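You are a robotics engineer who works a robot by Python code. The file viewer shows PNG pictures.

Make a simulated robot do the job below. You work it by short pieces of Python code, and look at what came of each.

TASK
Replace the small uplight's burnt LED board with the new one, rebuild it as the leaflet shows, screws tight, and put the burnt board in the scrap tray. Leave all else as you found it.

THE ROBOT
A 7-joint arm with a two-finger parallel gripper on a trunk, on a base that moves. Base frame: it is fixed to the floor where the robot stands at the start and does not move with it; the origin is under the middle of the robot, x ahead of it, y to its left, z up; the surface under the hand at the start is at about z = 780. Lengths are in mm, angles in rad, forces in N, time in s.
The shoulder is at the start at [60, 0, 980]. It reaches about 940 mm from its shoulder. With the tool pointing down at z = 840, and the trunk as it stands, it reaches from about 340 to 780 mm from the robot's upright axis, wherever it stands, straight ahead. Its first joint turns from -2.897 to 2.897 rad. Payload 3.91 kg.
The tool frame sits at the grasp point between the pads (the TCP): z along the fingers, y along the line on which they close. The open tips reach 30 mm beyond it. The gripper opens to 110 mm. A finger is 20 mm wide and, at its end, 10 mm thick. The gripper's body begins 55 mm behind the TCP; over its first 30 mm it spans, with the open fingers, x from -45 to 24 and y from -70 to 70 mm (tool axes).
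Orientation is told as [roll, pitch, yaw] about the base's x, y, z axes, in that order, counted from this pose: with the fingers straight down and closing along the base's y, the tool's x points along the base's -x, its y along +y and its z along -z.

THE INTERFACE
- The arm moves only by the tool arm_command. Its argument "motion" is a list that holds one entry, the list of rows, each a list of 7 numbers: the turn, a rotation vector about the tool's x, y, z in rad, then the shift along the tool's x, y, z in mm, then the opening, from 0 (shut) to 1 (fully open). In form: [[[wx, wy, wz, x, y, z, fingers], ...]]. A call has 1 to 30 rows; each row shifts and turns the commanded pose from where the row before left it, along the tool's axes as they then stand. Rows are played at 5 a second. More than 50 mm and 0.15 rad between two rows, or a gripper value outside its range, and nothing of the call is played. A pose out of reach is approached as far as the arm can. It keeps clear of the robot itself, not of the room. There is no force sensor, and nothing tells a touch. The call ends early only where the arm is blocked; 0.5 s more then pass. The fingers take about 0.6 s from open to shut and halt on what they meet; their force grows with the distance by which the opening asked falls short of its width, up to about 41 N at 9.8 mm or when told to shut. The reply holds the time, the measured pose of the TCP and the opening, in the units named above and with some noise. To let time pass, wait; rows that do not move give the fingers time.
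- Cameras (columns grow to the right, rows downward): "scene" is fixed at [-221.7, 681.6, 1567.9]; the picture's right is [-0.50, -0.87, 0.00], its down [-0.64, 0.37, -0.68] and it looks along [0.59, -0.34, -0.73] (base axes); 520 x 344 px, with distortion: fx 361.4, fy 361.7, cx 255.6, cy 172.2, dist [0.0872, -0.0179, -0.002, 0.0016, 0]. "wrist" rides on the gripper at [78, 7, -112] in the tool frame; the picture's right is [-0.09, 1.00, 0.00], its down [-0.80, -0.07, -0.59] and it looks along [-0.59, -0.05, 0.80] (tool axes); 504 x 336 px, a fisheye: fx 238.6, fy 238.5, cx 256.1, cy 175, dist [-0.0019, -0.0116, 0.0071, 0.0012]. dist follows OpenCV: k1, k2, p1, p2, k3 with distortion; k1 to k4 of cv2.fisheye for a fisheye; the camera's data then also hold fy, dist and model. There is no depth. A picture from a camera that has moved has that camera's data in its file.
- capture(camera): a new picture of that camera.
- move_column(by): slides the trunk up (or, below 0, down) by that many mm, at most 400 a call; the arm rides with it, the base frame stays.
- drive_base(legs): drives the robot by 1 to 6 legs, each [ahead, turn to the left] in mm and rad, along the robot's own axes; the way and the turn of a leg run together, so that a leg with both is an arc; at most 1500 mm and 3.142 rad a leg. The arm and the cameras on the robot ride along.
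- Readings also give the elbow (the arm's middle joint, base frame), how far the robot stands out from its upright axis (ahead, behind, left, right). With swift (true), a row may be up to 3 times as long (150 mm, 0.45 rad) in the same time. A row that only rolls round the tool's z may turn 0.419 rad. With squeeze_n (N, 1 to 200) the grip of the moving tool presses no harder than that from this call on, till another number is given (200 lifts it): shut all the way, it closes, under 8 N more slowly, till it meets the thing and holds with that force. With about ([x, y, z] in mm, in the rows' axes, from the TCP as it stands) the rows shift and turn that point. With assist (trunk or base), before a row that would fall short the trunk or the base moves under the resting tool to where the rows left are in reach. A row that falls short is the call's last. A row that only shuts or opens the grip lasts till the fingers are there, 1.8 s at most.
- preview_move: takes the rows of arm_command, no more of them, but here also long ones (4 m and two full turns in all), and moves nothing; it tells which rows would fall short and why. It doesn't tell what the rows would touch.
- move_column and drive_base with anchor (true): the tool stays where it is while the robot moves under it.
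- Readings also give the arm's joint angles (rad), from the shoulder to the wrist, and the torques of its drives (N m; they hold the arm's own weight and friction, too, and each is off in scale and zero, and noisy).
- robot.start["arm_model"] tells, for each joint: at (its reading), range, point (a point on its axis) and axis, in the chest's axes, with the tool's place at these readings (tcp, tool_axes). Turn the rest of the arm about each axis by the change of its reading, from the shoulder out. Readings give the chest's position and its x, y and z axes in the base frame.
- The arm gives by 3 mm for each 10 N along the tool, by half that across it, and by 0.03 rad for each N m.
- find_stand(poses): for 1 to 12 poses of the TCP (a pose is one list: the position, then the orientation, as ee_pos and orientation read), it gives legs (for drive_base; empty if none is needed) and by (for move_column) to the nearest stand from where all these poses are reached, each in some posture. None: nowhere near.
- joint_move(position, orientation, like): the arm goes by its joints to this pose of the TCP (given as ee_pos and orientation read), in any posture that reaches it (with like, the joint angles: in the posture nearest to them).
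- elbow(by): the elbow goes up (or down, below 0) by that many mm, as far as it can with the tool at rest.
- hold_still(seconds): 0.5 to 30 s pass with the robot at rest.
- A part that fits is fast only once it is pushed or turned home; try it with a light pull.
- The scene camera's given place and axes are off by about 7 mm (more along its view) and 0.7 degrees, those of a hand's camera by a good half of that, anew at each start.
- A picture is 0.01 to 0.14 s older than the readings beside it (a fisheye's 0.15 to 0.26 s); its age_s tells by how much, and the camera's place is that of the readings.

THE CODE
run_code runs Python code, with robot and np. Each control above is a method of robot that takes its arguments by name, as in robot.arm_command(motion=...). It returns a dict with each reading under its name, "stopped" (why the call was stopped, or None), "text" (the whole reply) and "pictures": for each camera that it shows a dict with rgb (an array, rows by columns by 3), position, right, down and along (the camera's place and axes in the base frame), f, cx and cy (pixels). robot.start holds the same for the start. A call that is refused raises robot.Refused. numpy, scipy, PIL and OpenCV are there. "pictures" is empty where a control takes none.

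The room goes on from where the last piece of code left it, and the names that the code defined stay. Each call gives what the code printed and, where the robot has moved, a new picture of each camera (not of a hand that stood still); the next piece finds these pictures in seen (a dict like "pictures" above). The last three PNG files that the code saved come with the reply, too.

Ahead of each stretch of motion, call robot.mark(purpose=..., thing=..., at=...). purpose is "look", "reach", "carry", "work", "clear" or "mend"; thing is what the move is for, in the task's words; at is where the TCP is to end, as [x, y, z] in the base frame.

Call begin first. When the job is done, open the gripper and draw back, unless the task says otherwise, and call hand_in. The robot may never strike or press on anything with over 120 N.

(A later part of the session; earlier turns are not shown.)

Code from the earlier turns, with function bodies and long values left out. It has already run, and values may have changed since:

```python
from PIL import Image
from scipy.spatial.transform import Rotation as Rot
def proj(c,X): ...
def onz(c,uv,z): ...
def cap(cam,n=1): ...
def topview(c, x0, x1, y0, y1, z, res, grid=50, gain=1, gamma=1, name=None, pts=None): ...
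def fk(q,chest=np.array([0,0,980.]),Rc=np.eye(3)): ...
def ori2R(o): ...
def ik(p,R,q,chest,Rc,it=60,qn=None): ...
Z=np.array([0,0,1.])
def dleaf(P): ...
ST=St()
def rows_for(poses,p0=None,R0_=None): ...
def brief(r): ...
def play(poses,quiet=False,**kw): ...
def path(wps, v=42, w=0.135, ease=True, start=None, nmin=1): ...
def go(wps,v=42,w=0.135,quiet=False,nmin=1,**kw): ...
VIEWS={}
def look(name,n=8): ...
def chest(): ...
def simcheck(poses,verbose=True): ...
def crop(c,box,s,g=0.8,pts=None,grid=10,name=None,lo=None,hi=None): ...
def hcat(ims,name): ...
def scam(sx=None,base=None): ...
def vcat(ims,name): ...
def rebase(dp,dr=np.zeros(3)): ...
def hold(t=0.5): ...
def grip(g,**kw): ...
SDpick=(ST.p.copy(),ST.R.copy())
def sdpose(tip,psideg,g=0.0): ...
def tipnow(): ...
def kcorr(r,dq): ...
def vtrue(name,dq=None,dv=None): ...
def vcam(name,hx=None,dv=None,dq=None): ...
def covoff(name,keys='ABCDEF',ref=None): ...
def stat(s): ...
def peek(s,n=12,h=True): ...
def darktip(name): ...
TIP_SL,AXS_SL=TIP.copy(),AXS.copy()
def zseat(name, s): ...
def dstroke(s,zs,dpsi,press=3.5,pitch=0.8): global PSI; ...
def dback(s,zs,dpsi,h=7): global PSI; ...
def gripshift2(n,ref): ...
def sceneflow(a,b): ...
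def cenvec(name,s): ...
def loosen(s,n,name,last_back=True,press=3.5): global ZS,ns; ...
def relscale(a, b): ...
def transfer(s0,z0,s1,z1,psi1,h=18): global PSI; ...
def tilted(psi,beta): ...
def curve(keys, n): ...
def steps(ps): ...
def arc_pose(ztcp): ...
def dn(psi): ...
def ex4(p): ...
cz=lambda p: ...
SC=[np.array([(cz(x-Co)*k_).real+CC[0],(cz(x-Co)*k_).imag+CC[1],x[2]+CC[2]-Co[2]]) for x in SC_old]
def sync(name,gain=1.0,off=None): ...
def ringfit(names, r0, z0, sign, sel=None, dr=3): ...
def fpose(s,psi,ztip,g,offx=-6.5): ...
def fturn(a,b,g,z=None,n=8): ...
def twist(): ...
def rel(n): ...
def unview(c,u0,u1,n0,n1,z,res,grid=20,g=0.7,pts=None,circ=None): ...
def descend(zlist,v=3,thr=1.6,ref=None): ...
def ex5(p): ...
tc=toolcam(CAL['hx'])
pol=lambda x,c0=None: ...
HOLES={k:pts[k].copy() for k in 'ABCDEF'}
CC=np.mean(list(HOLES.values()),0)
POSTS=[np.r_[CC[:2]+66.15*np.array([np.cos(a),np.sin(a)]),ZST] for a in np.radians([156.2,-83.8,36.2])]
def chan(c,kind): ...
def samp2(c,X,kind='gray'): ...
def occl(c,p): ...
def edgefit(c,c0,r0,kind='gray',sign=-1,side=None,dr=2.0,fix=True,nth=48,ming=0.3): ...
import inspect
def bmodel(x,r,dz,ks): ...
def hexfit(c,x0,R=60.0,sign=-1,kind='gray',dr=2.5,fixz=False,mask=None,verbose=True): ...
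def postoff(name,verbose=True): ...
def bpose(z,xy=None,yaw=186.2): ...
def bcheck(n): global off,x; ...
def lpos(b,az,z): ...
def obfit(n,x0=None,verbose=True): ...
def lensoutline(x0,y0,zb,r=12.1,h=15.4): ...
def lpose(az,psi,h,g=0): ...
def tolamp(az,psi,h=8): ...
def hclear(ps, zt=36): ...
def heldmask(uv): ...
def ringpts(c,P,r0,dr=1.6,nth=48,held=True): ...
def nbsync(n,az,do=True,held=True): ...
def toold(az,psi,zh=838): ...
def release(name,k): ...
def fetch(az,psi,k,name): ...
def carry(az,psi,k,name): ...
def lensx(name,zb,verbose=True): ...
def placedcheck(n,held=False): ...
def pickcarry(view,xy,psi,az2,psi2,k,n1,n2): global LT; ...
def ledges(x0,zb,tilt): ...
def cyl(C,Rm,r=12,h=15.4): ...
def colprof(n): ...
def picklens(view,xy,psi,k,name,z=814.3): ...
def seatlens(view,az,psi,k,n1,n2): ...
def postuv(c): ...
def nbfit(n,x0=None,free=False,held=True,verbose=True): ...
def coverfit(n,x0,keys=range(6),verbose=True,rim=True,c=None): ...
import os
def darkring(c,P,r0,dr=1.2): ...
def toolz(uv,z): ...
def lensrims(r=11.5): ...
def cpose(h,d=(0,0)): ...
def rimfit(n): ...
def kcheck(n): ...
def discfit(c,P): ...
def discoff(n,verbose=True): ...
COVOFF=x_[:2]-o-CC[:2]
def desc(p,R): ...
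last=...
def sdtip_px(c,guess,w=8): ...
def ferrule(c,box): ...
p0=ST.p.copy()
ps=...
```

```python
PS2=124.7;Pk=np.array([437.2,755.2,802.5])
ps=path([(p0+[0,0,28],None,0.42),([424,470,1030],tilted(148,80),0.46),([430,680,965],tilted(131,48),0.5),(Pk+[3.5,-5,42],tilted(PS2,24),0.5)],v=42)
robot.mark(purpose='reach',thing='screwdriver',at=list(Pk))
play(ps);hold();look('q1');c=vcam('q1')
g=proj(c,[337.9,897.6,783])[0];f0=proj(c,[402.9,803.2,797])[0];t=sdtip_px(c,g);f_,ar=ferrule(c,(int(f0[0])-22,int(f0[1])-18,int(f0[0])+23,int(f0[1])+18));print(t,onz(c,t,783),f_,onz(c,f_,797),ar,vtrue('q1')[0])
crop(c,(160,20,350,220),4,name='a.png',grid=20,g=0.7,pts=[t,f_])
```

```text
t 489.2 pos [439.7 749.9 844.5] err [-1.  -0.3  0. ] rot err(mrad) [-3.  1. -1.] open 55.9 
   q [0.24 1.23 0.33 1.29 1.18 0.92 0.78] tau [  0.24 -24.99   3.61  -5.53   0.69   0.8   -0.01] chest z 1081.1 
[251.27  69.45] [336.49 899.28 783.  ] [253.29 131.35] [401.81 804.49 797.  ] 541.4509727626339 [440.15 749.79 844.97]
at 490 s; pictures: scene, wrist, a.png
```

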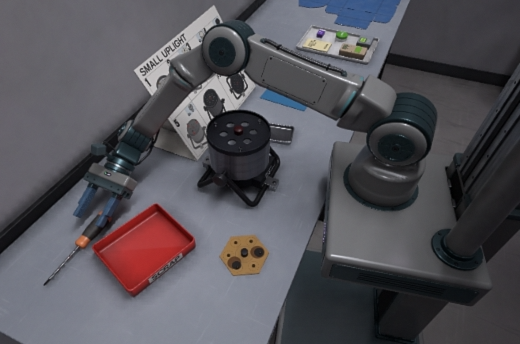

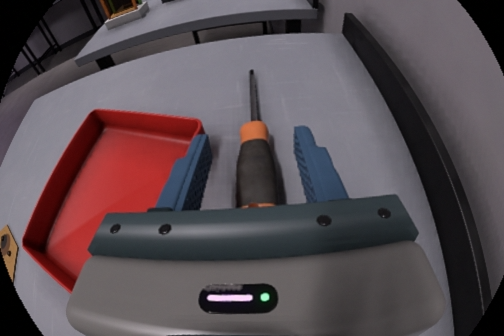

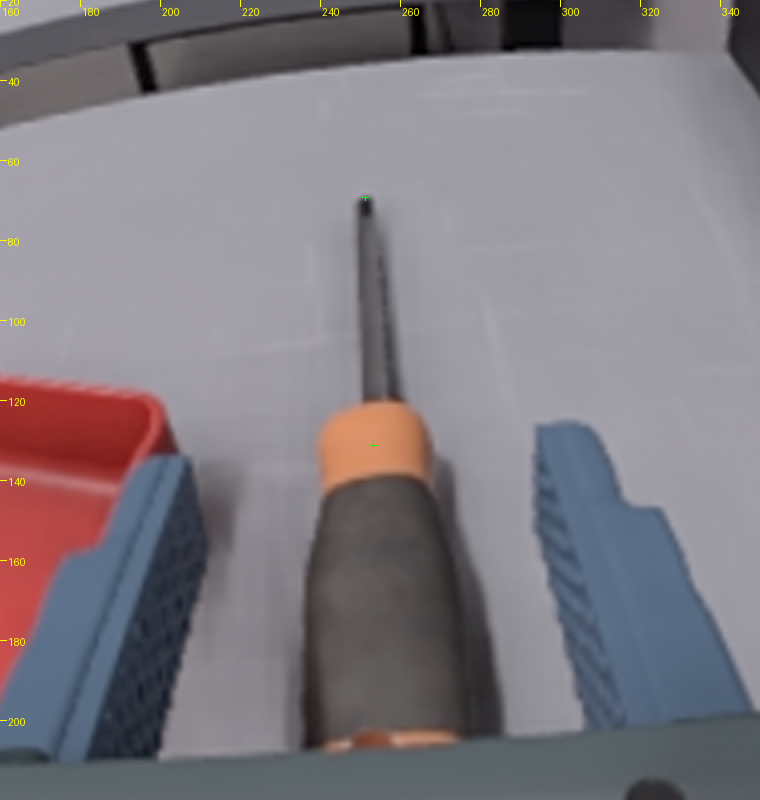

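```python
ims=[topview(vcam(n),190,490,540,840,z,0.6,grid=50,gamma=0.8) for n,z in (('l16',812),('q1',812))]
hcat(ims,'a.png')
s=cap('scene',8);sc_=scam(base=s)
R=tilted(124.6,24);Pk=np.array([435.7,756.0,802.4])
box=np.array([[x,y,z] for x in(-45,24) for y in (-70,70) for z in (-55,-85)]);print(Pk+box@R.T)
p,R1=vtrue('q1');crop(sc_,(60,140,210,300),6,name='b.png',grid=10,g=0.8,pts=proj(sc_,p+box@R1.T))
crop(vcam('sd3'),(0,0,504,336),2,name='c.png',grid=50)
```

```text
[[417.01 659.83 783.66]
 [432.57 637.27 795.86]
 [532.24 739.32 783.66]
 [547.81 716.77 795.86]
 [401.07 682.93 846.7 ]
 [416.63 660.37 858.9 ]
 [516.31 762.43 846.7 ]
 [531.87 739.87 858.9 ]]
at 490 s; pictures: a.png, b.png, c.png
```

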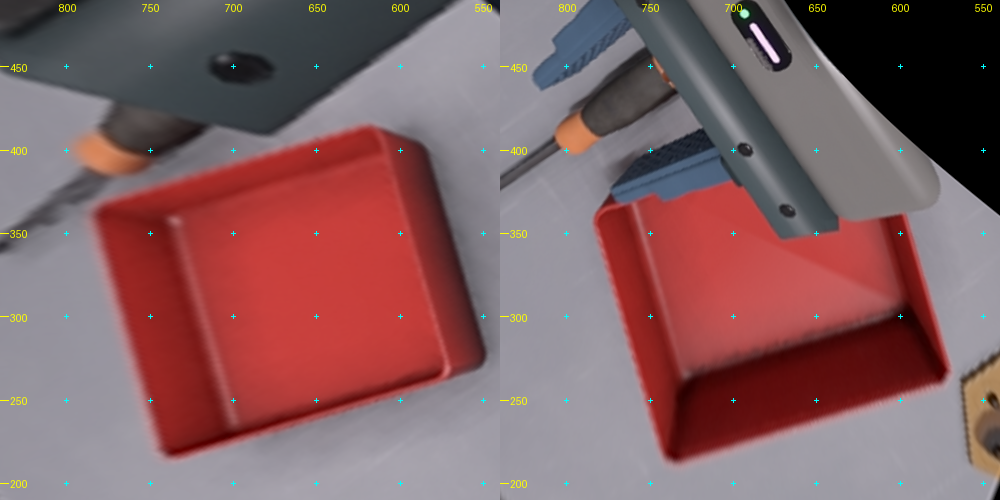

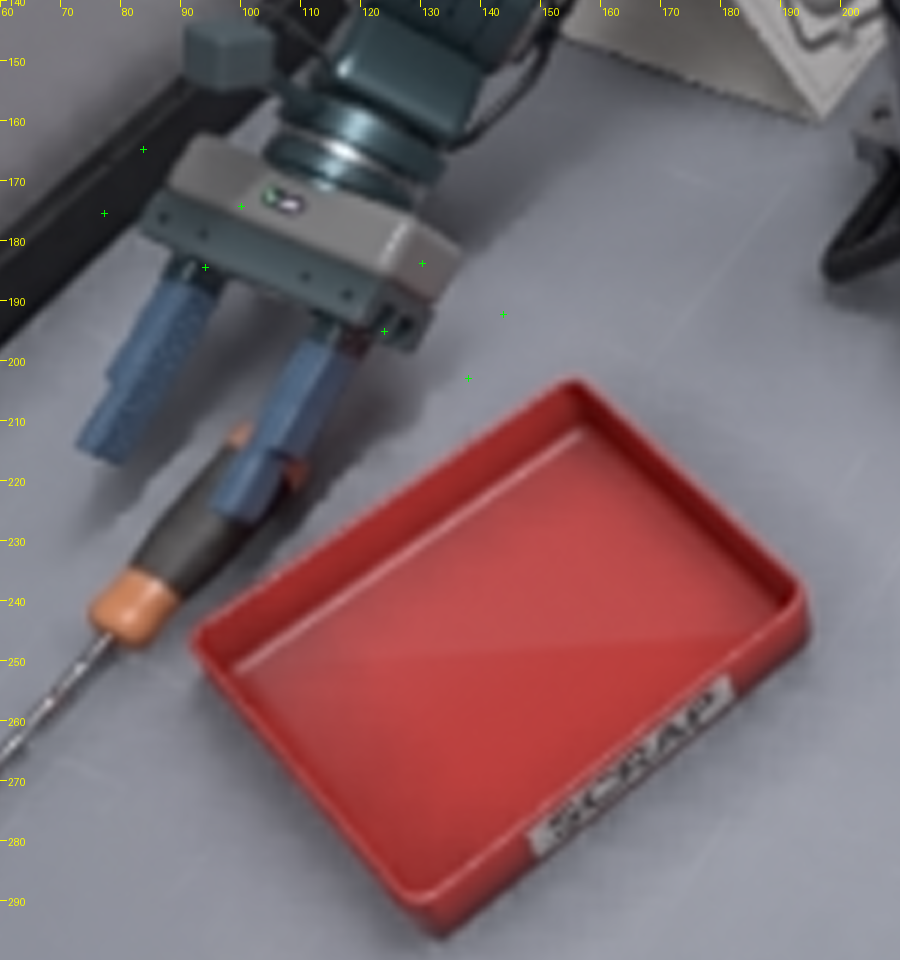

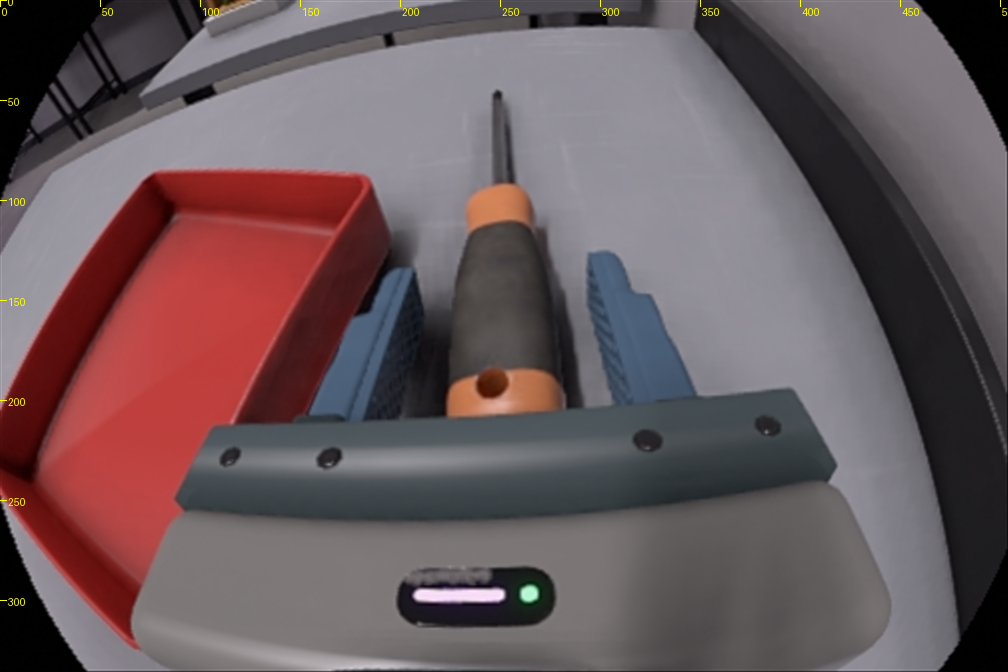

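```python
sync('q1',gain=0.7)
go([(Pk+[1,-1.4,14],R,0.48),(Pk+[0.3,-0.4,0.2],R,0.46)],v=18,quiet=True);hold();look('q2');brief(ST.r)
c=vcam('q2');t=sdtip_px(c,(248,45));f_,ar=ferrule(c,(225,85,275,120));print(t,f_,vtrue('q2')[0])
hcat([crop(vcam(n),(190,20,310,220),4,grid=20,g=0.7) for n in ('sd3','q2')],'a.png')
```

```text
t 491.6 pos [436.5 755.2 801.3] err [ 0.5 -0.4 -1.3] rot err(mrad) [-4.  1.  1.] open 50.5 
   q [0.22 1.33 0.34 1.22 1.18 0.91 0.75] tau [  0.25 -24.46   3.58  -5.1    0.59   0.78   0.01] chest z 1081.1 
[247.98  42.99] [248.46 102.1 ] [435.75 755.07 801.76]
at 492 s; pictures: scene, wrist, a.png
```

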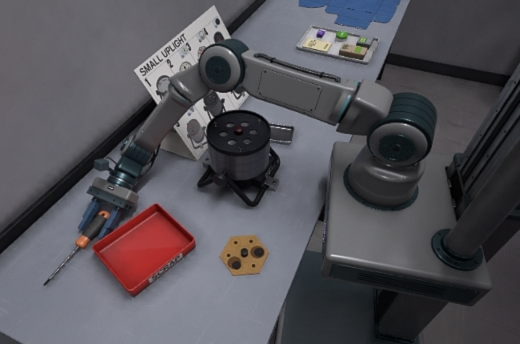

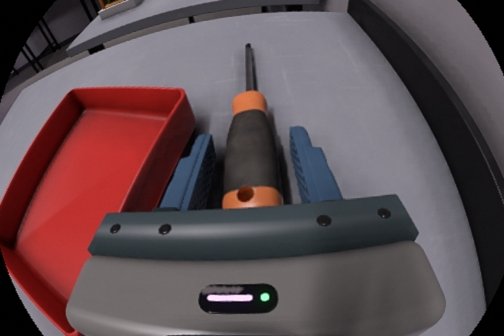

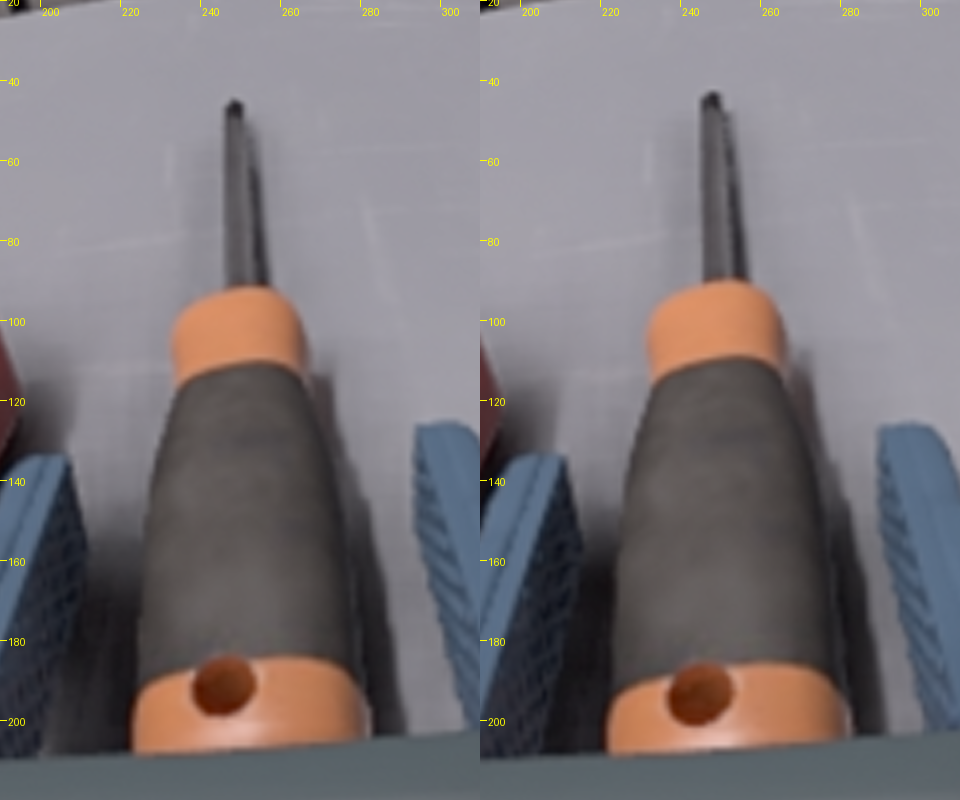

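```python
grip(0.0,squeeze_n=200);hold();look('q3',12)
for n in ('sd4','sd5','q3'):
    c=vcam(n);print(n,sdtip_px(c,(248,44)),ferrule(c,(225,85,275,120)),VIEWS[n]['r']['opening'])
print(proj(tc,[52.7,-0.7,166.3]),proj(tc,TIP_SL))
for n in ('h1','h2','h3','h8','h9'): print(n,desc(*vtrue(n)))
hcat([crop(vcam(n),(228,25,268,70),6,grid=10,g=0.6) for n in ('h1','h2','h3','h8','h9')],'a.png')
```

```text
t 492.4 pos [436.3 754.7 801.3] err [ 0.3 -0.9 -1.3] rot err(mrad) [-3.  1.  1.] open 32.5 
   q [0.22 1.33 0.34 1.22 1.18 0.91 0.75] tau [ -0.67 -24.31   3.05  -5.63   0.52   0.85   0.02] chest z 1081.1 
sd4 [248.3   43.85] (array([248.6 , 102.23]), np.float64(661.8761145199555)) 32.8
sd5 [249.85  40.43] (array([248.71, 102.34]), np.float64(655.2819320982411)) 32.8
q3 [247.95  42.95] (array([248.4 , 102.15]), np.float64(681.3668715326572)) 32.5
[[247.54  44.56]] [[246.83  46.44]]
h1 p [ 365.   406.2 1142.1] psi 66 tilt 68.7
h2 p [ 365.7  402.9 1127.8] psi 66 tilt 68.7
h3 p [ 364.7  404.  1119.9] psi 66 tilt 68.9
h8 p [ 370.5  397.4 1123.7] psi 26 tilt 68.7
h9 p [ 369.9  396.9 1118.8] psi 26 tilt 68.5
at 493 s; pictures: scene, wrist, a.png
```

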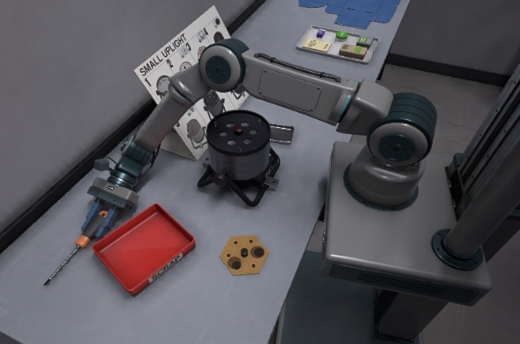

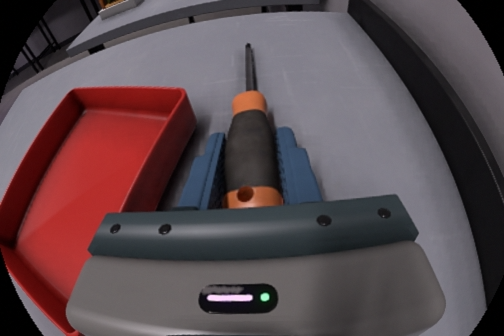

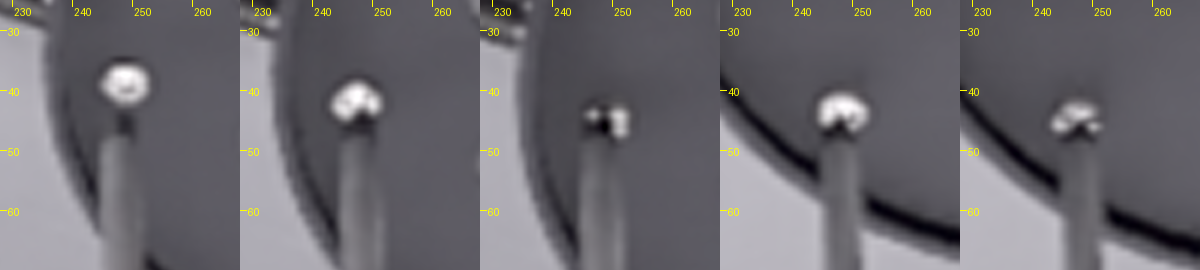

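```python
TIP=np.array([53.7,-1.0,165.9]);AXS=np.array([np.sin(np.radians(21.6)),0,np.cos(np.radians(21.6))])
SG=[np.r_[np.array(P)[:2],946.98] for P in POSTS];print(SG,SC)
SN=[np.r_[(np.array(P)[:2]+s_[:2])/2,946.98] for P,s_ in zip(POSTS,SC)]
s1=SN[0];PSI=200
p0=ST.p.copy();R0=ST.R.copy();SDgrip=(p0.copy(),R0.copy())
ps=path([(p0+[0,0,55],R0,0),([428,690,1010],tilted(135,38),0),([385,520,1160],tilted(170,60),0),sdpose(s1+[0,8,50],196),sdpose(s1+Z*(4+12),PSI)],v=38,w=0.12)
qs=simcheck(ps);steps(ps);print(np.round([p+R@TIP for p,R,g in ps]))
```

```text
[array([360.18, 393.19, 946.98]), array([427.85, 300.74, 946.98]), array([474.08, 405.57, 946.98])] [array([360.37, 393.1 , 946.98]), array([427.88, 300.8 , 946.98]), array([473.94, 404.79, 946.98])]
ik fail [ 351.04  415.5  1170.66] 33.244051281521564
ik fail [ 349.48  404.18 1170.96] 77.50351527849172
ik fail [ 349.33  393.44 1153.59] 132.1401455291599
ik fail [ 349.46  390.27 1137.  ] 157.21185756977022
rows 23 arm clearance lamp/leaf [222. 312.] q end [-1.01 -0.17 -0.44  2.57 -2.03  1.4   1.77] qmin [-1.05 -0.19 -0.56  0.98 -2.03  1.    0.7 ] qmax [-0.36  1.2  -0.27  2.57  0.3   1.4   1.77]
max turn 0.119 max shift 37.5 23
[[ 337.  898.  805.]
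 [ 336.  897.  842.]
 [ 331.  886.  869.]
 [ 325.  867.  895.]
 [ 319.  843.  919.]
 [ 314.  816.  941.]
 [ 305.  784.  962.]
 [ 294.  748.  982.]
 [ 285.  710. 1000.]
 [ 275.  670. 1018.]
 [ 267.  627. 1032.]
 [ 260.  582. 1043.]
 [ 257.  542. 1043.]
 [ 264.  518. 1033.]
 [ 272.  496. 1023.]
 [ 282.  477. 1015.]
 [ 293.  459. 1008.]
 [ 305.  443. 1003.]
 [ 319.  429.  999.]
 [ 335.  416.  997.]
 [ 352.  406.  997.]
 [ 360.  396.  980.]
 [ 360.  393.  963.]]
at 493 s; pictures: none, as the robot has not moved
```

```python
s3=SN[2];PSI=210
ps=path([(p0+[0,0,55],R0,0),([440,700,1000],tilted(135,38),0),([470,530,1150],tilted(178,60),0),sdpose(s3+[0,8,50],206),sdpose(s3+Z*(4+12),PSI)],v=38,w=0.12)
ps2=[sdpose(s3+Z*2,a) for a in np.arange(210,79,-8)]
qs=simcheck(ps+ps2);steps(ps);print(np.round([p+R@TIP for p,R,g in ps]));print(np.round(qs[-18::3],2))
r=robot.preview_move(motion=[rows_for(ps+ps2[::4])]);print(r['text'])
print([round(dleaf(np.array([p+R@TIP,p]))) for p,R,g in ps])
```

```text
ik fail [ 463.62  414.45 1170.92] 43.10997275051349
ik fail [ 463.7   403.66 1153.76] 85.76237325252046
ik fail [ 463.86  400.47 1137.  ] 101.51286282810447
ik fail [ 463.86  400.47 1123.  ] 108.2718756852488
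ik fail [ 463.3   401.93 1123.  ] 86.39710382918693
ik fail [ 462.95  403.45 1123.  ] 53.97998850938448
ik fail [ 462.82  405.01 1123.  ] 15.879745469996928
ik fail [ 476.55  416.07 1123.  ] 11.055004945076348
rows 40 arm clearance lamp/leaf [170. 189.] q end [-0.5   0.96 -0.78  1.42 -0.51  2.01  1.21] qmin [-0.93 -0.12 -0.86  0.98 -2.86  0.68  0.4 ] qmax [-0.36  1.2  -0.27  2.57  0.3   2.01  2.19]
max turn 0.12 max shift 37.9 23
[[ 337.  898.  805.]
 [ 336.  897.  842.]
 [ 331.  885.  869.]
 [ 328.  866.  895.]
 [ 325.  842.  919.]
 [ 323.  815.  940.]
 [ 318.  780.  960.]
 [ 317.  741.  979.]
 [ 318.  699.  997.]
 [ 323.  655. 1013.]
 [ 328.  612. 1025.]
 [ 335.  570. 1032.]
 [ 341.  533. 1033.]
 [ 353.  512. 1025.]
 [ 367.  492. 1017.]
 [ 382.  475. 1010.]
 [ 397.  459. 1005.]
 [ 413.  446. 1001.]
 [ 430.  434.  998.]
 [ 448.  424.  997.]
 [ 465.  416.  997.]
 [ 474.  408.  980.]
 [ 474.  405.  963.]]
[[-0.75  0.02 -0.86  2.57 -2.86  1.15  2.1 ]
 [-0.86  0.2  -0.77  2.57 -2.38  1.19  2.05]
 [-0.93  0.37 -0.72  2.43 -1.73  1.2   1.8 ]
 [-0.88  0.54 -0.7   2.15 -1.25  1.33  1.55]
 [-0.75  0.71 -0.7   1.86 -0.91  1.56  1.37]
 [-0.59  0.86 -0.72  1.58 -0.66  1.85  1.26]]
every row is in reach
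[317, 314, 307, 295, 282, 270, 258, 245, 233, 225, 221, 220, 223, 226, 231, 237, 229, 215, 202, 190, 179, 168, 161]
at 493 s; pictures: scene, wrist
```

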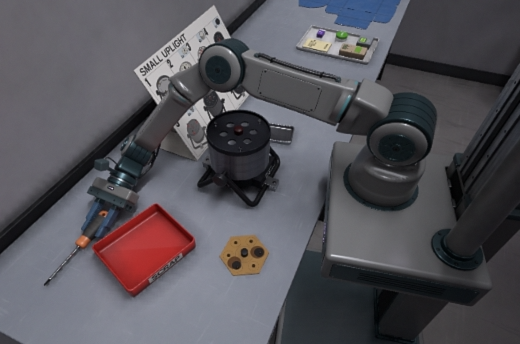

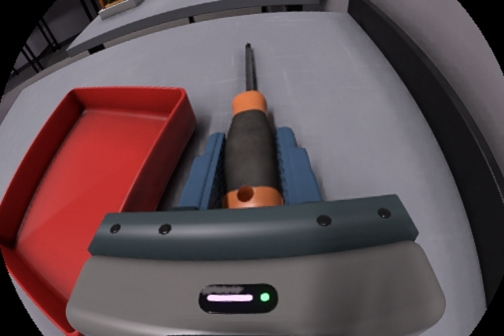

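```python
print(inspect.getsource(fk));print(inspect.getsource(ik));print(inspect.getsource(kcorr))
import types
def gl(f): 
    names=set();
    def walk(co):
        names.update(co.co_names)
        for k in co.co_consts:
            if isinstance(k,types.CodeType): walk(k)
    walk(f.__code__);return [n for n in names if n in globals() and not callable(globals()[n]) and not isinstance(globals()[n],types.ModuleType)]
for n,f in list(globals().items()):
    if isinstance(f,types.FunctionType) and f.__globals__ is globals():
        u=gl(f)
        if u: print(n,u)
```

```text
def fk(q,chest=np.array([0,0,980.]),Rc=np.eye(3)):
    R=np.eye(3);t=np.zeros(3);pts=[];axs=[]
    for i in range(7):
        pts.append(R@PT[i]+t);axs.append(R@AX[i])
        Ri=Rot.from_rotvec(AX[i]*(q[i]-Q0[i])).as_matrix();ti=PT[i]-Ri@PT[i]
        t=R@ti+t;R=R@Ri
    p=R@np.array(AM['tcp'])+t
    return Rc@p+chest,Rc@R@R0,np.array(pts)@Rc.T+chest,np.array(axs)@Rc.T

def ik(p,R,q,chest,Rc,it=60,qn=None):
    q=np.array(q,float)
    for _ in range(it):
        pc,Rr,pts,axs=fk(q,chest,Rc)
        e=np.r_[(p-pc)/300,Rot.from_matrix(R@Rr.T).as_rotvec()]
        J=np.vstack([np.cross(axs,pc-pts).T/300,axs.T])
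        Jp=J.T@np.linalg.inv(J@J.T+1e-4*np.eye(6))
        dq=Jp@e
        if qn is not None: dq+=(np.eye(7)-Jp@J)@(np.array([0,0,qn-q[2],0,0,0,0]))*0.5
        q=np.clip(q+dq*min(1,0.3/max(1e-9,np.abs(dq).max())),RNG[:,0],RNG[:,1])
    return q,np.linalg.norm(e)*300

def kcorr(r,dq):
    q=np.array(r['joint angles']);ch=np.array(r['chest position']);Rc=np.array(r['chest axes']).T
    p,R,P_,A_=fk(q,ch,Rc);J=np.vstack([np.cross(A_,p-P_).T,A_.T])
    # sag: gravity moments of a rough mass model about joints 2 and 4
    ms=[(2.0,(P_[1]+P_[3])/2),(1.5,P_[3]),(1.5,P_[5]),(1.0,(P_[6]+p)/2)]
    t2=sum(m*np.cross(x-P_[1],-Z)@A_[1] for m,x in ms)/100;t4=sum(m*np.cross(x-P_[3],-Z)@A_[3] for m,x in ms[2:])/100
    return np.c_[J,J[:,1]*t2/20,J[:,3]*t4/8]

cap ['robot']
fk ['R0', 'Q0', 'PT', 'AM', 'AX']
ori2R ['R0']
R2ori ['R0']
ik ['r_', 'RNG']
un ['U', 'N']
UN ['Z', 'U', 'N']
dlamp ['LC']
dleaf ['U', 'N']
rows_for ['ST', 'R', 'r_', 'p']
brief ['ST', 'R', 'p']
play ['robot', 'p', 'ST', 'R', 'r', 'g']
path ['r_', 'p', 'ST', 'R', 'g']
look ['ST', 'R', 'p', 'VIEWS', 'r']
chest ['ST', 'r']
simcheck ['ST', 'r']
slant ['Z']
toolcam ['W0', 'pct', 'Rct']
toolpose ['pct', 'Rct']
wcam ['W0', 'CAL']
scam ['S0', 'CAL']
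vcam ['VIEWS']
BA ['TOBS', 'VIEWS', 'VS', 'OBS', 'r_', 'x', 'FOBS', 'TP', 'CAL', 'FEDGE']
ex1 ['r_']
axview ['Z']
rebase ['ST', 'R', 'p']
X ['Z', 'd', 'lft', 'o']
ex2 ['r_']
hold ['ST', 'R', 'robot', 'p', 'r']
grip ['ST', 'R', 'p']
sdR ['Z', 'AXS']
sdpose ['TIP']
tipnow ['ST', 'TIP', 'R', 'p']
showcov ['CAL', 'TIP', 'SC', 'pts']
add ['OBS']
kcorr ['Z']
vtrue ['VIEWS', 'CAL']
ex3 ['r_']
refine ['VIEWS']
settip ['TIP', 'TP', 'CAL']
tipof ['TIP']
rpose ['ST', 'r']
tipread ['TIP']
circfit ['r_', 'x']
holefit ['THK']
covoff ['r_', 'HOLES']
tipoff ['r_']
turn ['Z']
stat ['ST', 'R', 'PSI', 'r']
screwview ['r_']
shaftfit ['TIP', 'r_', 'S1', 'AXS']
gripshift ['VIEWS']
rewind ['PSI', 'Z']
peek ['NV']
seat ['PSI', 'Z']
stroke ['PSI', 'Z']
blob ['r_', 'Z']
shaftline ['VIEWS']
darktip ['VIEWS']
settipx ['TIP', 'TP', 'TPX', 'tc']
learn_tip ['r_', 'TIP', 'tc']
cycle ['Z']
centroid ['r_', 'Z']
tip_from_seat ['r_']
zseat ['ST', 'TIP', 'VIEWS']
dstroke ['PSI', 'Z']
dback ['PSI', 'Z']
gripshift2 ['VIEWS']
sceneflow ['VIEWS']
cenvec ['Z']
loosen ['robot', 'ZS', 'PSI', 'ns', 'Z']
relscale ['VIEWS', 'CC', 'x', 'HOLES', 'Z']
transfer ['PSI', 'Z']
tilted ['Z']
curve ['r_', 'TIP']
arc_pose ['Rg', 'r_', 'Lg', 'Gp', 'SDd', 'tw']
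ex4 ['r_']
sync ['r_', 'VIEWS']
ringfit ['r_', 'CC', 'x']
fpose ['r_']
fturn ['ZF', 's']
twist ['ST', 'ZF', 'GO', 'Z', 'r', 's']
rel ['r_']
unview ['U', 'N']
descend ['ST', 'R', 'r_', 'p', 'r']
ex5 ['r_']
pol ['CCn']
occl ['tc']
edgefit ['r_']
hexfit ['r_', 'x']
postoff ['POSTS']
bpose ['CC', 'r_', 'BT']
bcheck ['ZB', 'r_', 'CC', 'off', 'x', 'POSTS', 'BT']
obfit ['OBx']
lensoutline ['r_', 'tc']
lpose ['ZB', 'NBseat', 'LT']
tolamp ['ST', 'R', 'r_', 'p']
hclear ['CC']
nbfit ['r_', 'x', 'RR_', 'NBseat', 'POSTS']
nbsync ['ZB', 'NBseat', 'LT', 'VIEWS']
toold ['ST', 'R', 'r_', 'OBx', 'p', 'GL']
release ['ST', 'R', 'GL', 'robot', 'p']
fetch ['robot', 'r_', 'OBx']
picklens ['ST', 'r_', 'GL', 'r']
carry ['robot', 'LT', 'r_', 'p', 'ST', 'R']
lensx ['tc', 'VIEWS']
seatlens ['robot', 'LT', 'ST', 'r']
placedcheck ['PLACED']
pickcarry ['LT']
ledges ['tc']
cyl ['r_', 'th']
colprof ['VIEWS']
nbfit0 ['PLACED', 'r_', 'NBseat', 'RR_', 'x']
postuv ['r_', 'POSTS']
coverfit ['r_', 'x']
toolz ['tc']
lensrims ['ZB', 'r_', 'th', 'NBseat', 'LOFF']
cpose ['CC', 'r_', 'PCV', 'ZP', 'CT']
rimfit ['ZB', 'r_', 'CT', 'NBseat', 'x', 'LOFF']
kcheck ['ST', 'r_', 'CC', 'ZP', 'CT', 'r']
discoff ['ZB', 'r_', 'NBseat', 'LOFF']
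at 493 s; pictures: none, as the robot has not moved
```

```python
Rgrip=SDgrip[1];R0=np.diag([-1.,1,-1])
print(np.round(1000*Rot.from_matrix(ori2R(ST.r['orientation'])@ST.R.T).as_rotvec()),fk(np.array(ST.r['joint angles']),*chest())[0],ST.r['ee_pos'])
for s_,mid,a0 in ((SN[0],[385,520,1160],180),(SN[2],[470,530,1150],200)):
    ps=path([(p0+[0,0,55],Rgrip,0),([436,700,1000],tilted(135,38),0),(mid,tilted(a0-28,60),0),sdpose(s_+[0,8,50],a0-4),sdpose(s_+Z*(4+12),a0)],v=38,w=0.12)
    ps2=[sdpose(s_+Z*2,a) for a in np.arange(a0,a0-121,-8)]
    qs=simcheck(ps+ps2);steps(ps);print(np.round(qs[-16::3],2))
```

```text
[-3.  1.  1.] [436.05 754.93 802.31] [436.3, 754.7, 801.3]
rows 39 arm clearance lamp/leaf [107. 111.] q end [ 0.17  0.16  0.19  1.92 -0.09  1.44  3.  ] qmin [ 0.04 -0.22  0.07  1.25 -0.41  0.86  0.76] qmax [0.23 1.28 0.34 2.31 1.18 1.44 3.  ]
max turn 0.116 max shift 36.8 23
[[ 0.04 -0.2   0.19  2.31 -0.37  0.86  1.23]
 [ 0.09 -0.11  0.28  2.22 -0.41  1.02  1.68]
 [ 0.11 -0.01  0.3   2.12 -0.38  1.18  2.07]
 [ 0.12  0.07  0.28  2.03 -0.31  1.31  2.4 ]
 [ 0.14  0.13  0.24  1.96 -0.21  1.39  2.71]
 [ 0.17  0.16  0.19  1.92 -0.09  1.44  3.  ]]
rows 39 arm clearance lamp/leaf [107. 111.] q end [ 0.08  0.34 -0.03  1.67 -0.21  1.44  2.55] qmin [ 0.07 -0.05 -0.03  1.25 -0.45  0.68  0.48] qmax [0.23 1.28 0.34 2.14 1.18 1.64 2.55]
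max turn 0.116 max shift 36.8 23
[[ 0.19 -0.03  0.04  2.14 -0.21  0.68  0.5 ]
 [ 0.16  0.03  0.09  2.08 -0.4   0.82  1.1 ]
 [ 0.12  0.11  0.1   1.99 -0.45  1.    1.56]
 [ 0.09  0.19  0.07  1.87 -0.42  1.18  1.93]
 [ 0.07  0.27  0.02  1.76 -0.33  1.33  2.25]
 [ 0.08  0.34 -0.03  1.67 -0.21  1.44  2.55]]
at 493 s; pictures: none, as the robot has not moved
```

```python
s3=SN[2];PSI=200
robot.mark(purpose='carry',thing='screwdriver',at=list(sdpose(s3+Z*2,PSI)[0]))
play(ps);nm,e,k=peek(s3,16);print(nm,e,k,covoff(nm))
c=vcam(nm);print(proj(c,s3+Z*4),proj(tc,TIP))
hcat([crop(c,(225,15,275,70),9,grid=10,g=0.6,pts=np.r_[proj(c,s3+Z*4),proj(tc,TIP)]),crop(c,(170,0,370,140),3.5,grid=20,g=0.6,pts=proj(c,list(HOLES.values())))],'a.png')
```

```text
t 498.0 pos [ 462.4  401.4 1135. ] err [-0.8  -0.91 -2.  ] rot err(mrad) [ 1. -3.  2.] open 32.5 
   q [ 0.19 -0.04  0.04  2.12 -0.2   0.72  0.48] tau [ 0.56 -8.01 -0.42 -8.24 -0.04 -0.5  -0.03] chest z 1081.1 
h60 [ 0.09 -0.58 13.81] 2 (array([-0.14,  0.13]), 2)
[[247.45  40.27]] [[247.17  43.77]]
at 498 s; pictures: scene, wrist, a.png
```

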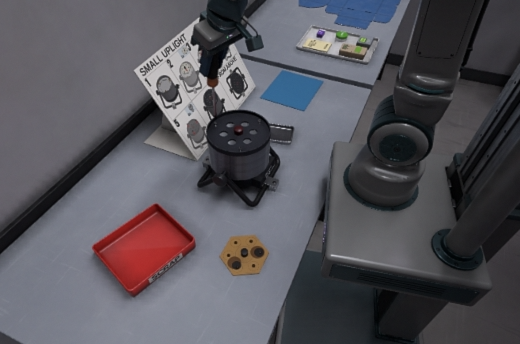

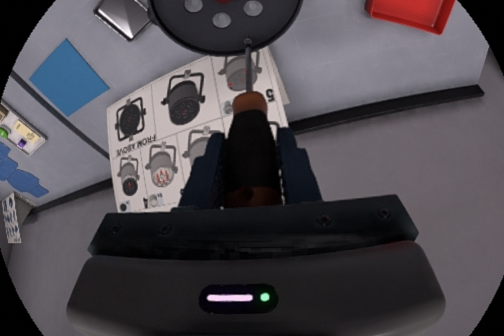

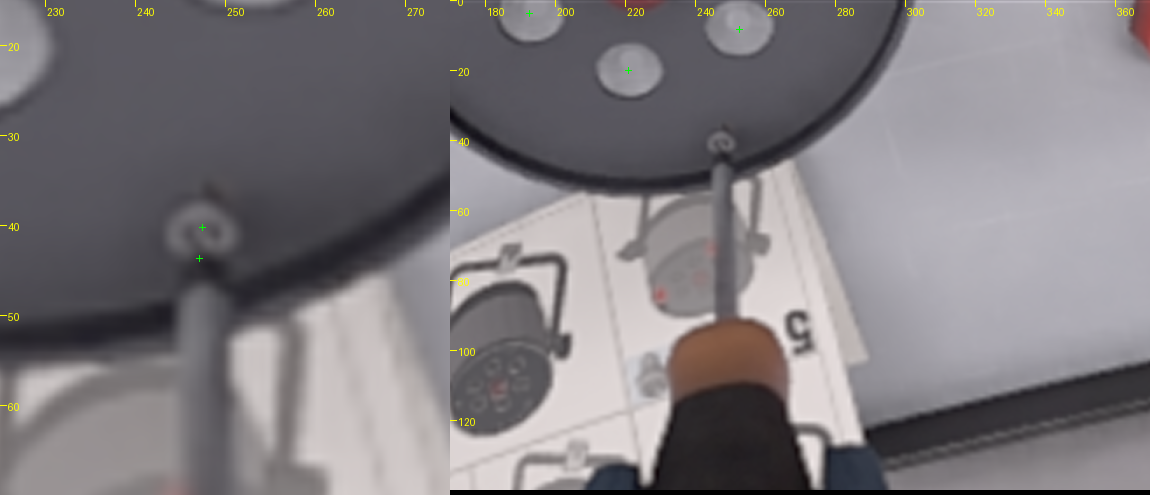

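```python
HOLES0=dict(HOLES);HOLES={k:np.r_[CC[:2]+COVOFF+Rot.from_euler('z',0.3,degrees=True).as_matrix()[:2,:2]@(v[:2]-CC[:2]),v[2]] for k,v in HOLES0.items()}
e=np.array([-0.45,-0.5,13.8]);rebase((s3+e-tipnow())*0.8)
robot.mark(purpose='reach',thing='screw',at=list(sdpose(s3+Z*2,PSI)[0]))
go([sdpose(s3+Z*6.5,PSI)],v=5,quiet=True);nm,e,k=peek(s3,16);print(nm,e,k,covoff(nm));stat(s3)
def tipshow(ns,s_,zs,box=(228,22,268,66),sc=10): hcat([crop(vcam(n),box,sc,grid=10,g=0.6,pts=np.r_[proj(vcam(n),s_+Z*zs),proj(tc,TIP)]) for n in ns],'a.png')
tipshow([nm],s3,4)
```

```text
h61 [0.64 2.1  6.36] 2 (array([ 0.4 , -0.47]), 2)
psi 200 tip [1.15 1.78 6.41] tau [ 0.13 -9.04  0.01 -8.11 -0.11 -0.37  0.  ] q [ 0.19 -0.03  0.04  2.13 -0.2   0.7   0.5 ] yawerr 2 32.5
at 500 s; pictures: scene, wrist, a.png
```

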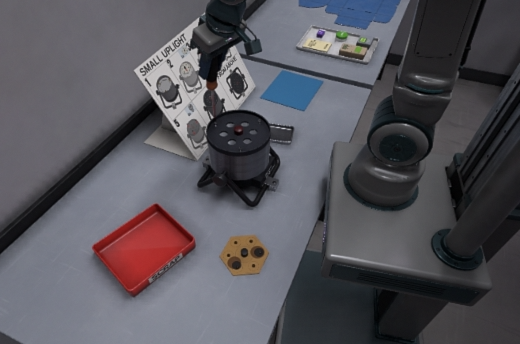

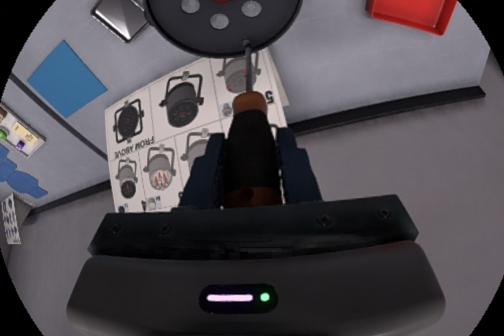

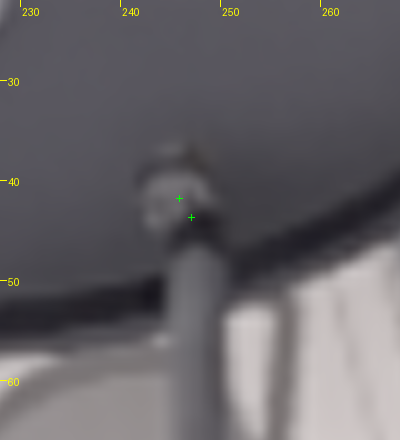

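```python
rebase((s3+e-tipnow())*np.array([0.8,0.8,0.5]))
play([sdpose(s3+Z*5.3,PSI)],quiet=True);nm,e,k=peek(s3,16);print(nm,e,k,covoff(nm));stat(s3);tipshow([nm],s3,4)
```

```text
h62 [-0.5   0.38  6.77] 3 (array([ 0.08, -0.39]), 3)
psi 200 tip [-0.45  0.48  7.21] tau [-0.02 -8.23 -0.11 -8.35 -0.12 -0.37 -0.01] q [ 0.19 -0.04  0.04  2.13 -0.2   0.7   0.49] yawerr 2 32.5
at 501 s; pictures: scene, wrist, a.png
```

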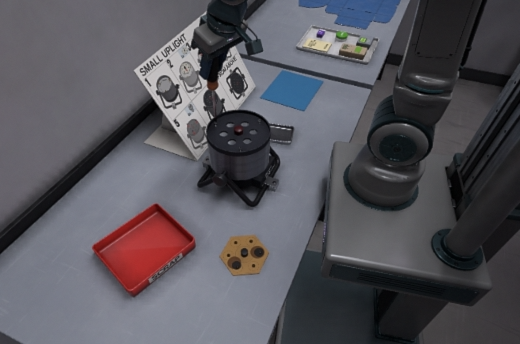

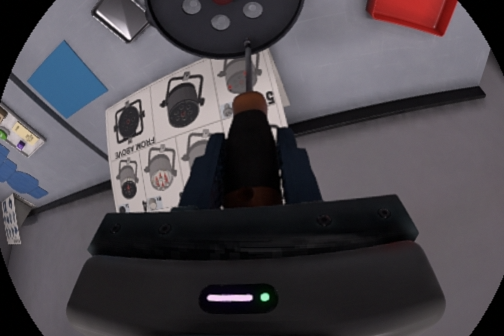

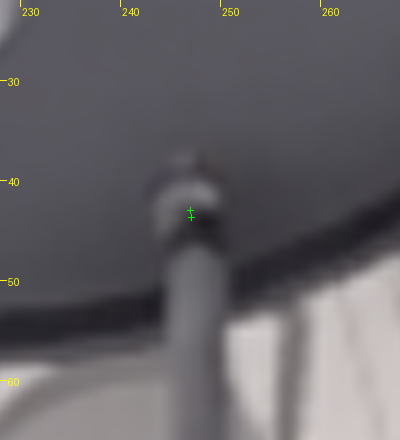

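```python
rebase(np.array([-0.25,0.2,0.7]))
robot.mark(purpose='work',thing='screw',at=list(sdpose(s3+Z*2,PSI)[0]))
play([sdpose(s3+Z*z,PSI) for z in (4,2,-0.3)],quiet=True);nm,e,k=peek(s3,16);print(nm,e,k,covoff(nm));stat(s3);tipshow([nm],s3,4)
```

```text
h63 [ 0.72 -0.43  0.79] 3 (array([-0.04, -0.68]), 3)
psi 200 tip [ 0.78 -1.75  0.96] tau [ 0.23 -7.11 -0.11 -6.55 -0.01 -0.14  0.01] q [ 0.19 -0.03  0.04  2.15 -0.21  0.68  0.5 ] yawerr 1 32.5
at 502 s; pictures: scene, wrist, a.png
```

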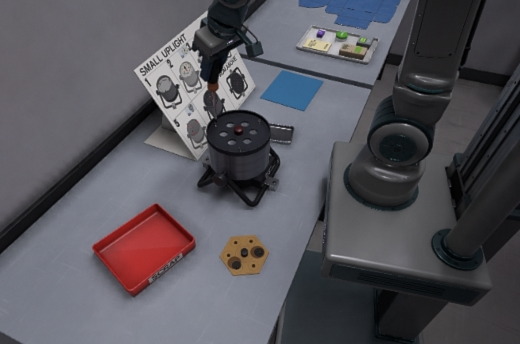

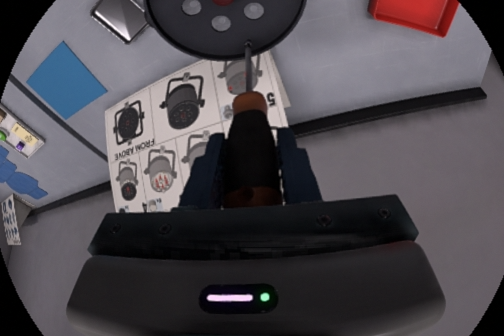

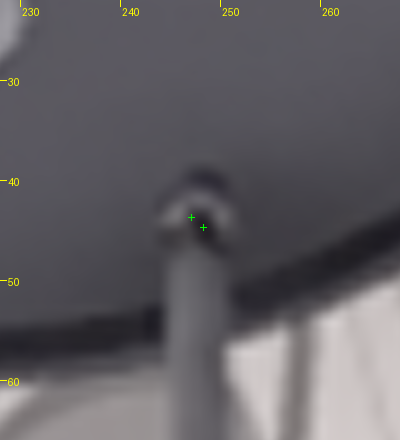

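```python
rebase(np.array([0.35,-0.2,0]))
n=16;w=np.ones(n);w[0]=w[-1]=0.5;fr=np.cumsum(w)/w.sum()
play([sdpose(s3+Z*(-1.6-0.3*x_),200-120*x_) for x_ in fr],quiet=True);PSI=80;nm,e,k=peek(s3,16);print(nm,e,k,covoff(nm));stat(s3);tipshow(['h63',nm],s3,4)
print(desc(*vtrue('h29')),desc(*vtrue('h30')),desc(*vtrue('h31')),vtrue('h29')[0][2],vtrue('h31')[0][2])
```

```text
h64 [-1.66  0.97  0.43] 3 (array([-0.88, -1.45]), 3)
psi 80 tip [-2.03  0.2   0.9 ] tau [  0.47 -11.88  -0.71  -5.25  -0.08  -0.01   0.02] q [ 0.05  0.34 -0.06  1.67 -0.2   1.44  2.54] yawerr 1 32.5
p [ 355.3  380.8 1121.4] psi 256 tilt 68.3 p [ 359.6  395.7 1122.2] psi 256 tilt 89.3 p [ 359.5  394.1 1123.5] psi 256 tilt 89.7 1121.4144740335864 1123.4613970384107
at 506 s; pictures: scene, wrist, a.png
```

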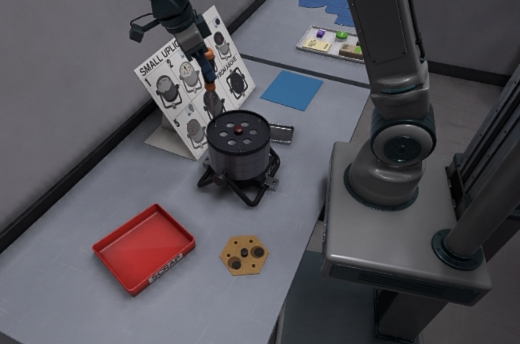

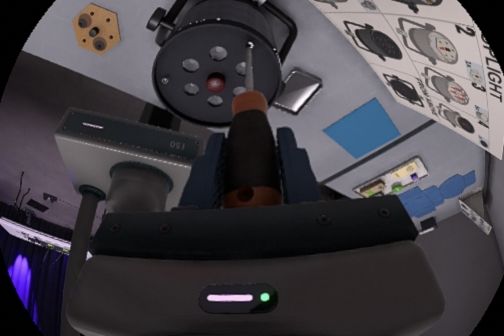

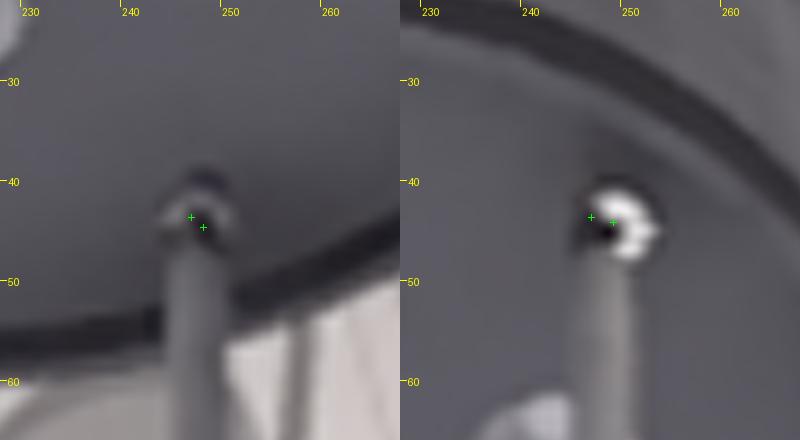

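```python
rebase(np.array([-1.66,0.97,0])*0.6)
Gt=np.array([-4.8,-1.0,18.0]);xh=np.array([np.cos(np.radians(PSI)),np.sin(np.radians(PSI)),0])
Gw=s3+Z*(-1.7+159.0)
n=9;w=np.ones(n);w[0]=w[-1]=0.5;fr=np.cumsum(w)/w.sum()
ps=[]
for x_ in fr:
    Rr=tilted(PSI,68.4+21.6*x_);ps.append((Gw+xh*(-4.8+2.3)*x_-Z*0.5*x_-Rr@(Gt*np.array([1,1-0.7*x_,1])),Rr,0))
steps(ps);print(ST.p,ps[0][0],ps[-1][0],s3)
play(ps,quiet=True,squeeze_n=15)
TIP=np.array([0,0,176.5]);AXS=np.array([0,0,1.])
nm,e,k=peek(s3,16);print(nm,e,k,covoff(nm));stat(s3)
hcat([crop(vcam(n),(232,64,272,112),9,grid=10,g=0.6,pts=proj(tc,[0,0,175])) for n in ('h31','h32',nm)],'a.png')
```

```text
max turn 0.73 max shift 14.0 9
[ 475.93  416.56 1119.1 ] [ 474.62  403.16 1122.8 ] [ 474.7   407.39 1121.78] [474.01 405.18 946.98]
Traceback (most recent call last):
  File "code171", line 9, in <module>
    play(ps,quiet=True,squeeze_n=15)
    ~~~~^^^^^^^^^^^^^^^^^^^^^^^^^^^^
  File "code7", line 17, in play
    r=robot.arm_command(motion=[rows_for(ch)],**kw)
Refused: row 1 steps farther than a row can; nothing moved
at 506 s; pictures: scene, wrist
```

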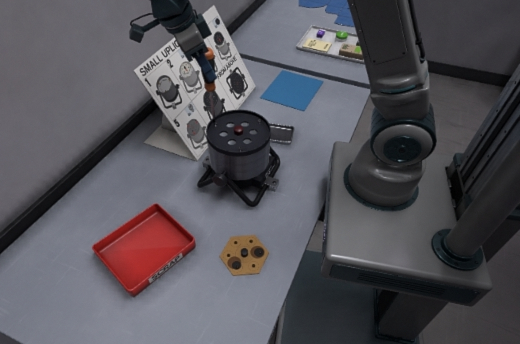

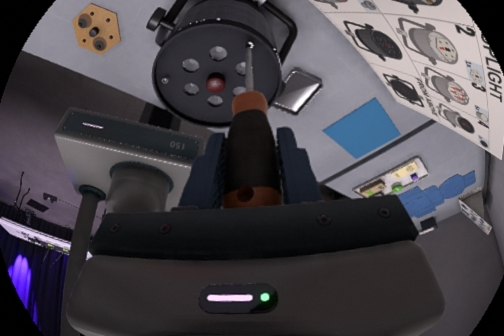

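```python
print(Rot.from_matrix(tilted(PSI,111.6).T@ST.R).magnitude())
ps=[]
for x_ in fr:
    Rr=tilted(PSI,111.6-21.6*x_);ps.append((Gw+xh*(-4.8+2.3)*x_-Z*0.5*x_-Rr@(Gt*np.array([1,1-0.7*x_,1])),Rr,0))
steps(ps);print(ST.p,ps[0][0],ps[-1][0],s3)
assert np.linalg.norm(ps[0][0]-ST.p)<3
play(ps,quiet=True,squeeze_n=15)
TIP=np.array([0,0,176.5]);AXS=np.array([0,0,1.])
nm,e,k=peek(s3,16);print(nm,e,k,covoff(nm));stat(s3)
hcat([crop(vcam(n),(232,64,272,112),9,grid=10,g=0.6,pts=proj(tc,[0,0,175])) for n in ('h31','h32',nm)],'a.png')
```

```text
2.9033696137503594e-16
max turn 0.047 max shift 1.5 9
[ 475.93  416.56 1119.1 ] [ 476.79  415.43 1119.47] [ 474.7   407.39 1121.78] [474.01 405.18 946.98]
h65 [ 0.68 -0.32 -0.34] 3 (array([-0.47,  0.75]), 3)
psi 80 tip [ 0.95  0.96 -0.68] tau [ -0.01 -10.8    0.05  -7.12   0.31  -0.32   0.03] q [ 0.16  0.17 -0.07  1.87  0.01  1.11  2.37] yawerr -4 31.7
at 509 s; pictures: scene, wrist, a.png
```

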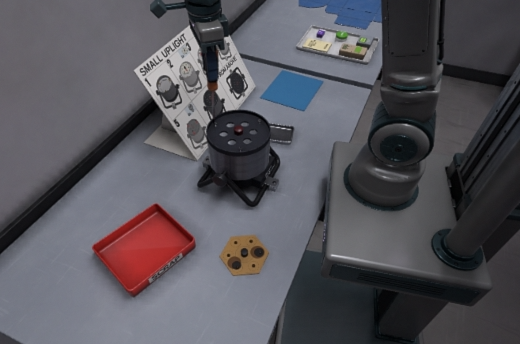

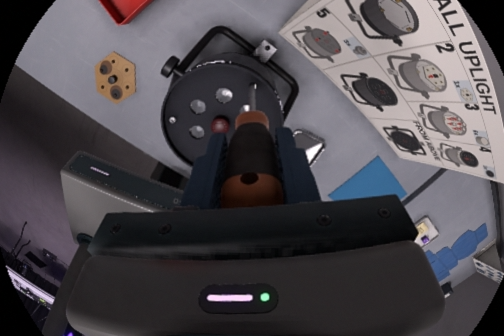

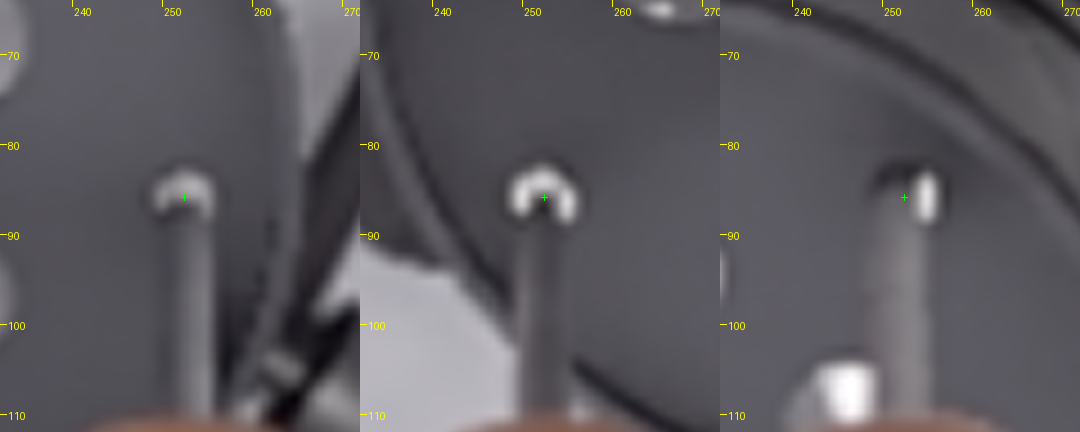

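```python
look('h65b',32)
hcat([crop(vcam(n),(240,74,266,100),18,grid=5,g=0.6,pts=np.r_[proj(vcam(n),s_+Z*zs)]) for n,s_,zs in (('h32',SC[0],4),('h65b',s3,4))],'a.png')
hcat([crop(vcam(n),(215,70,290,215),6,grid=10,g=0.6) for n in ('h32','h65b')],'b.png')
s=cap('scene',40);sc_=scam(base=s);crop(sc_,(200,95,235,140),18,name='c.png',grid=5,g=0.6,pts=proj(sc_,[s3+Z*4,s3-Z*5]))
```

```text
at 509 s; pictures: a.png, b.png, c.png
```

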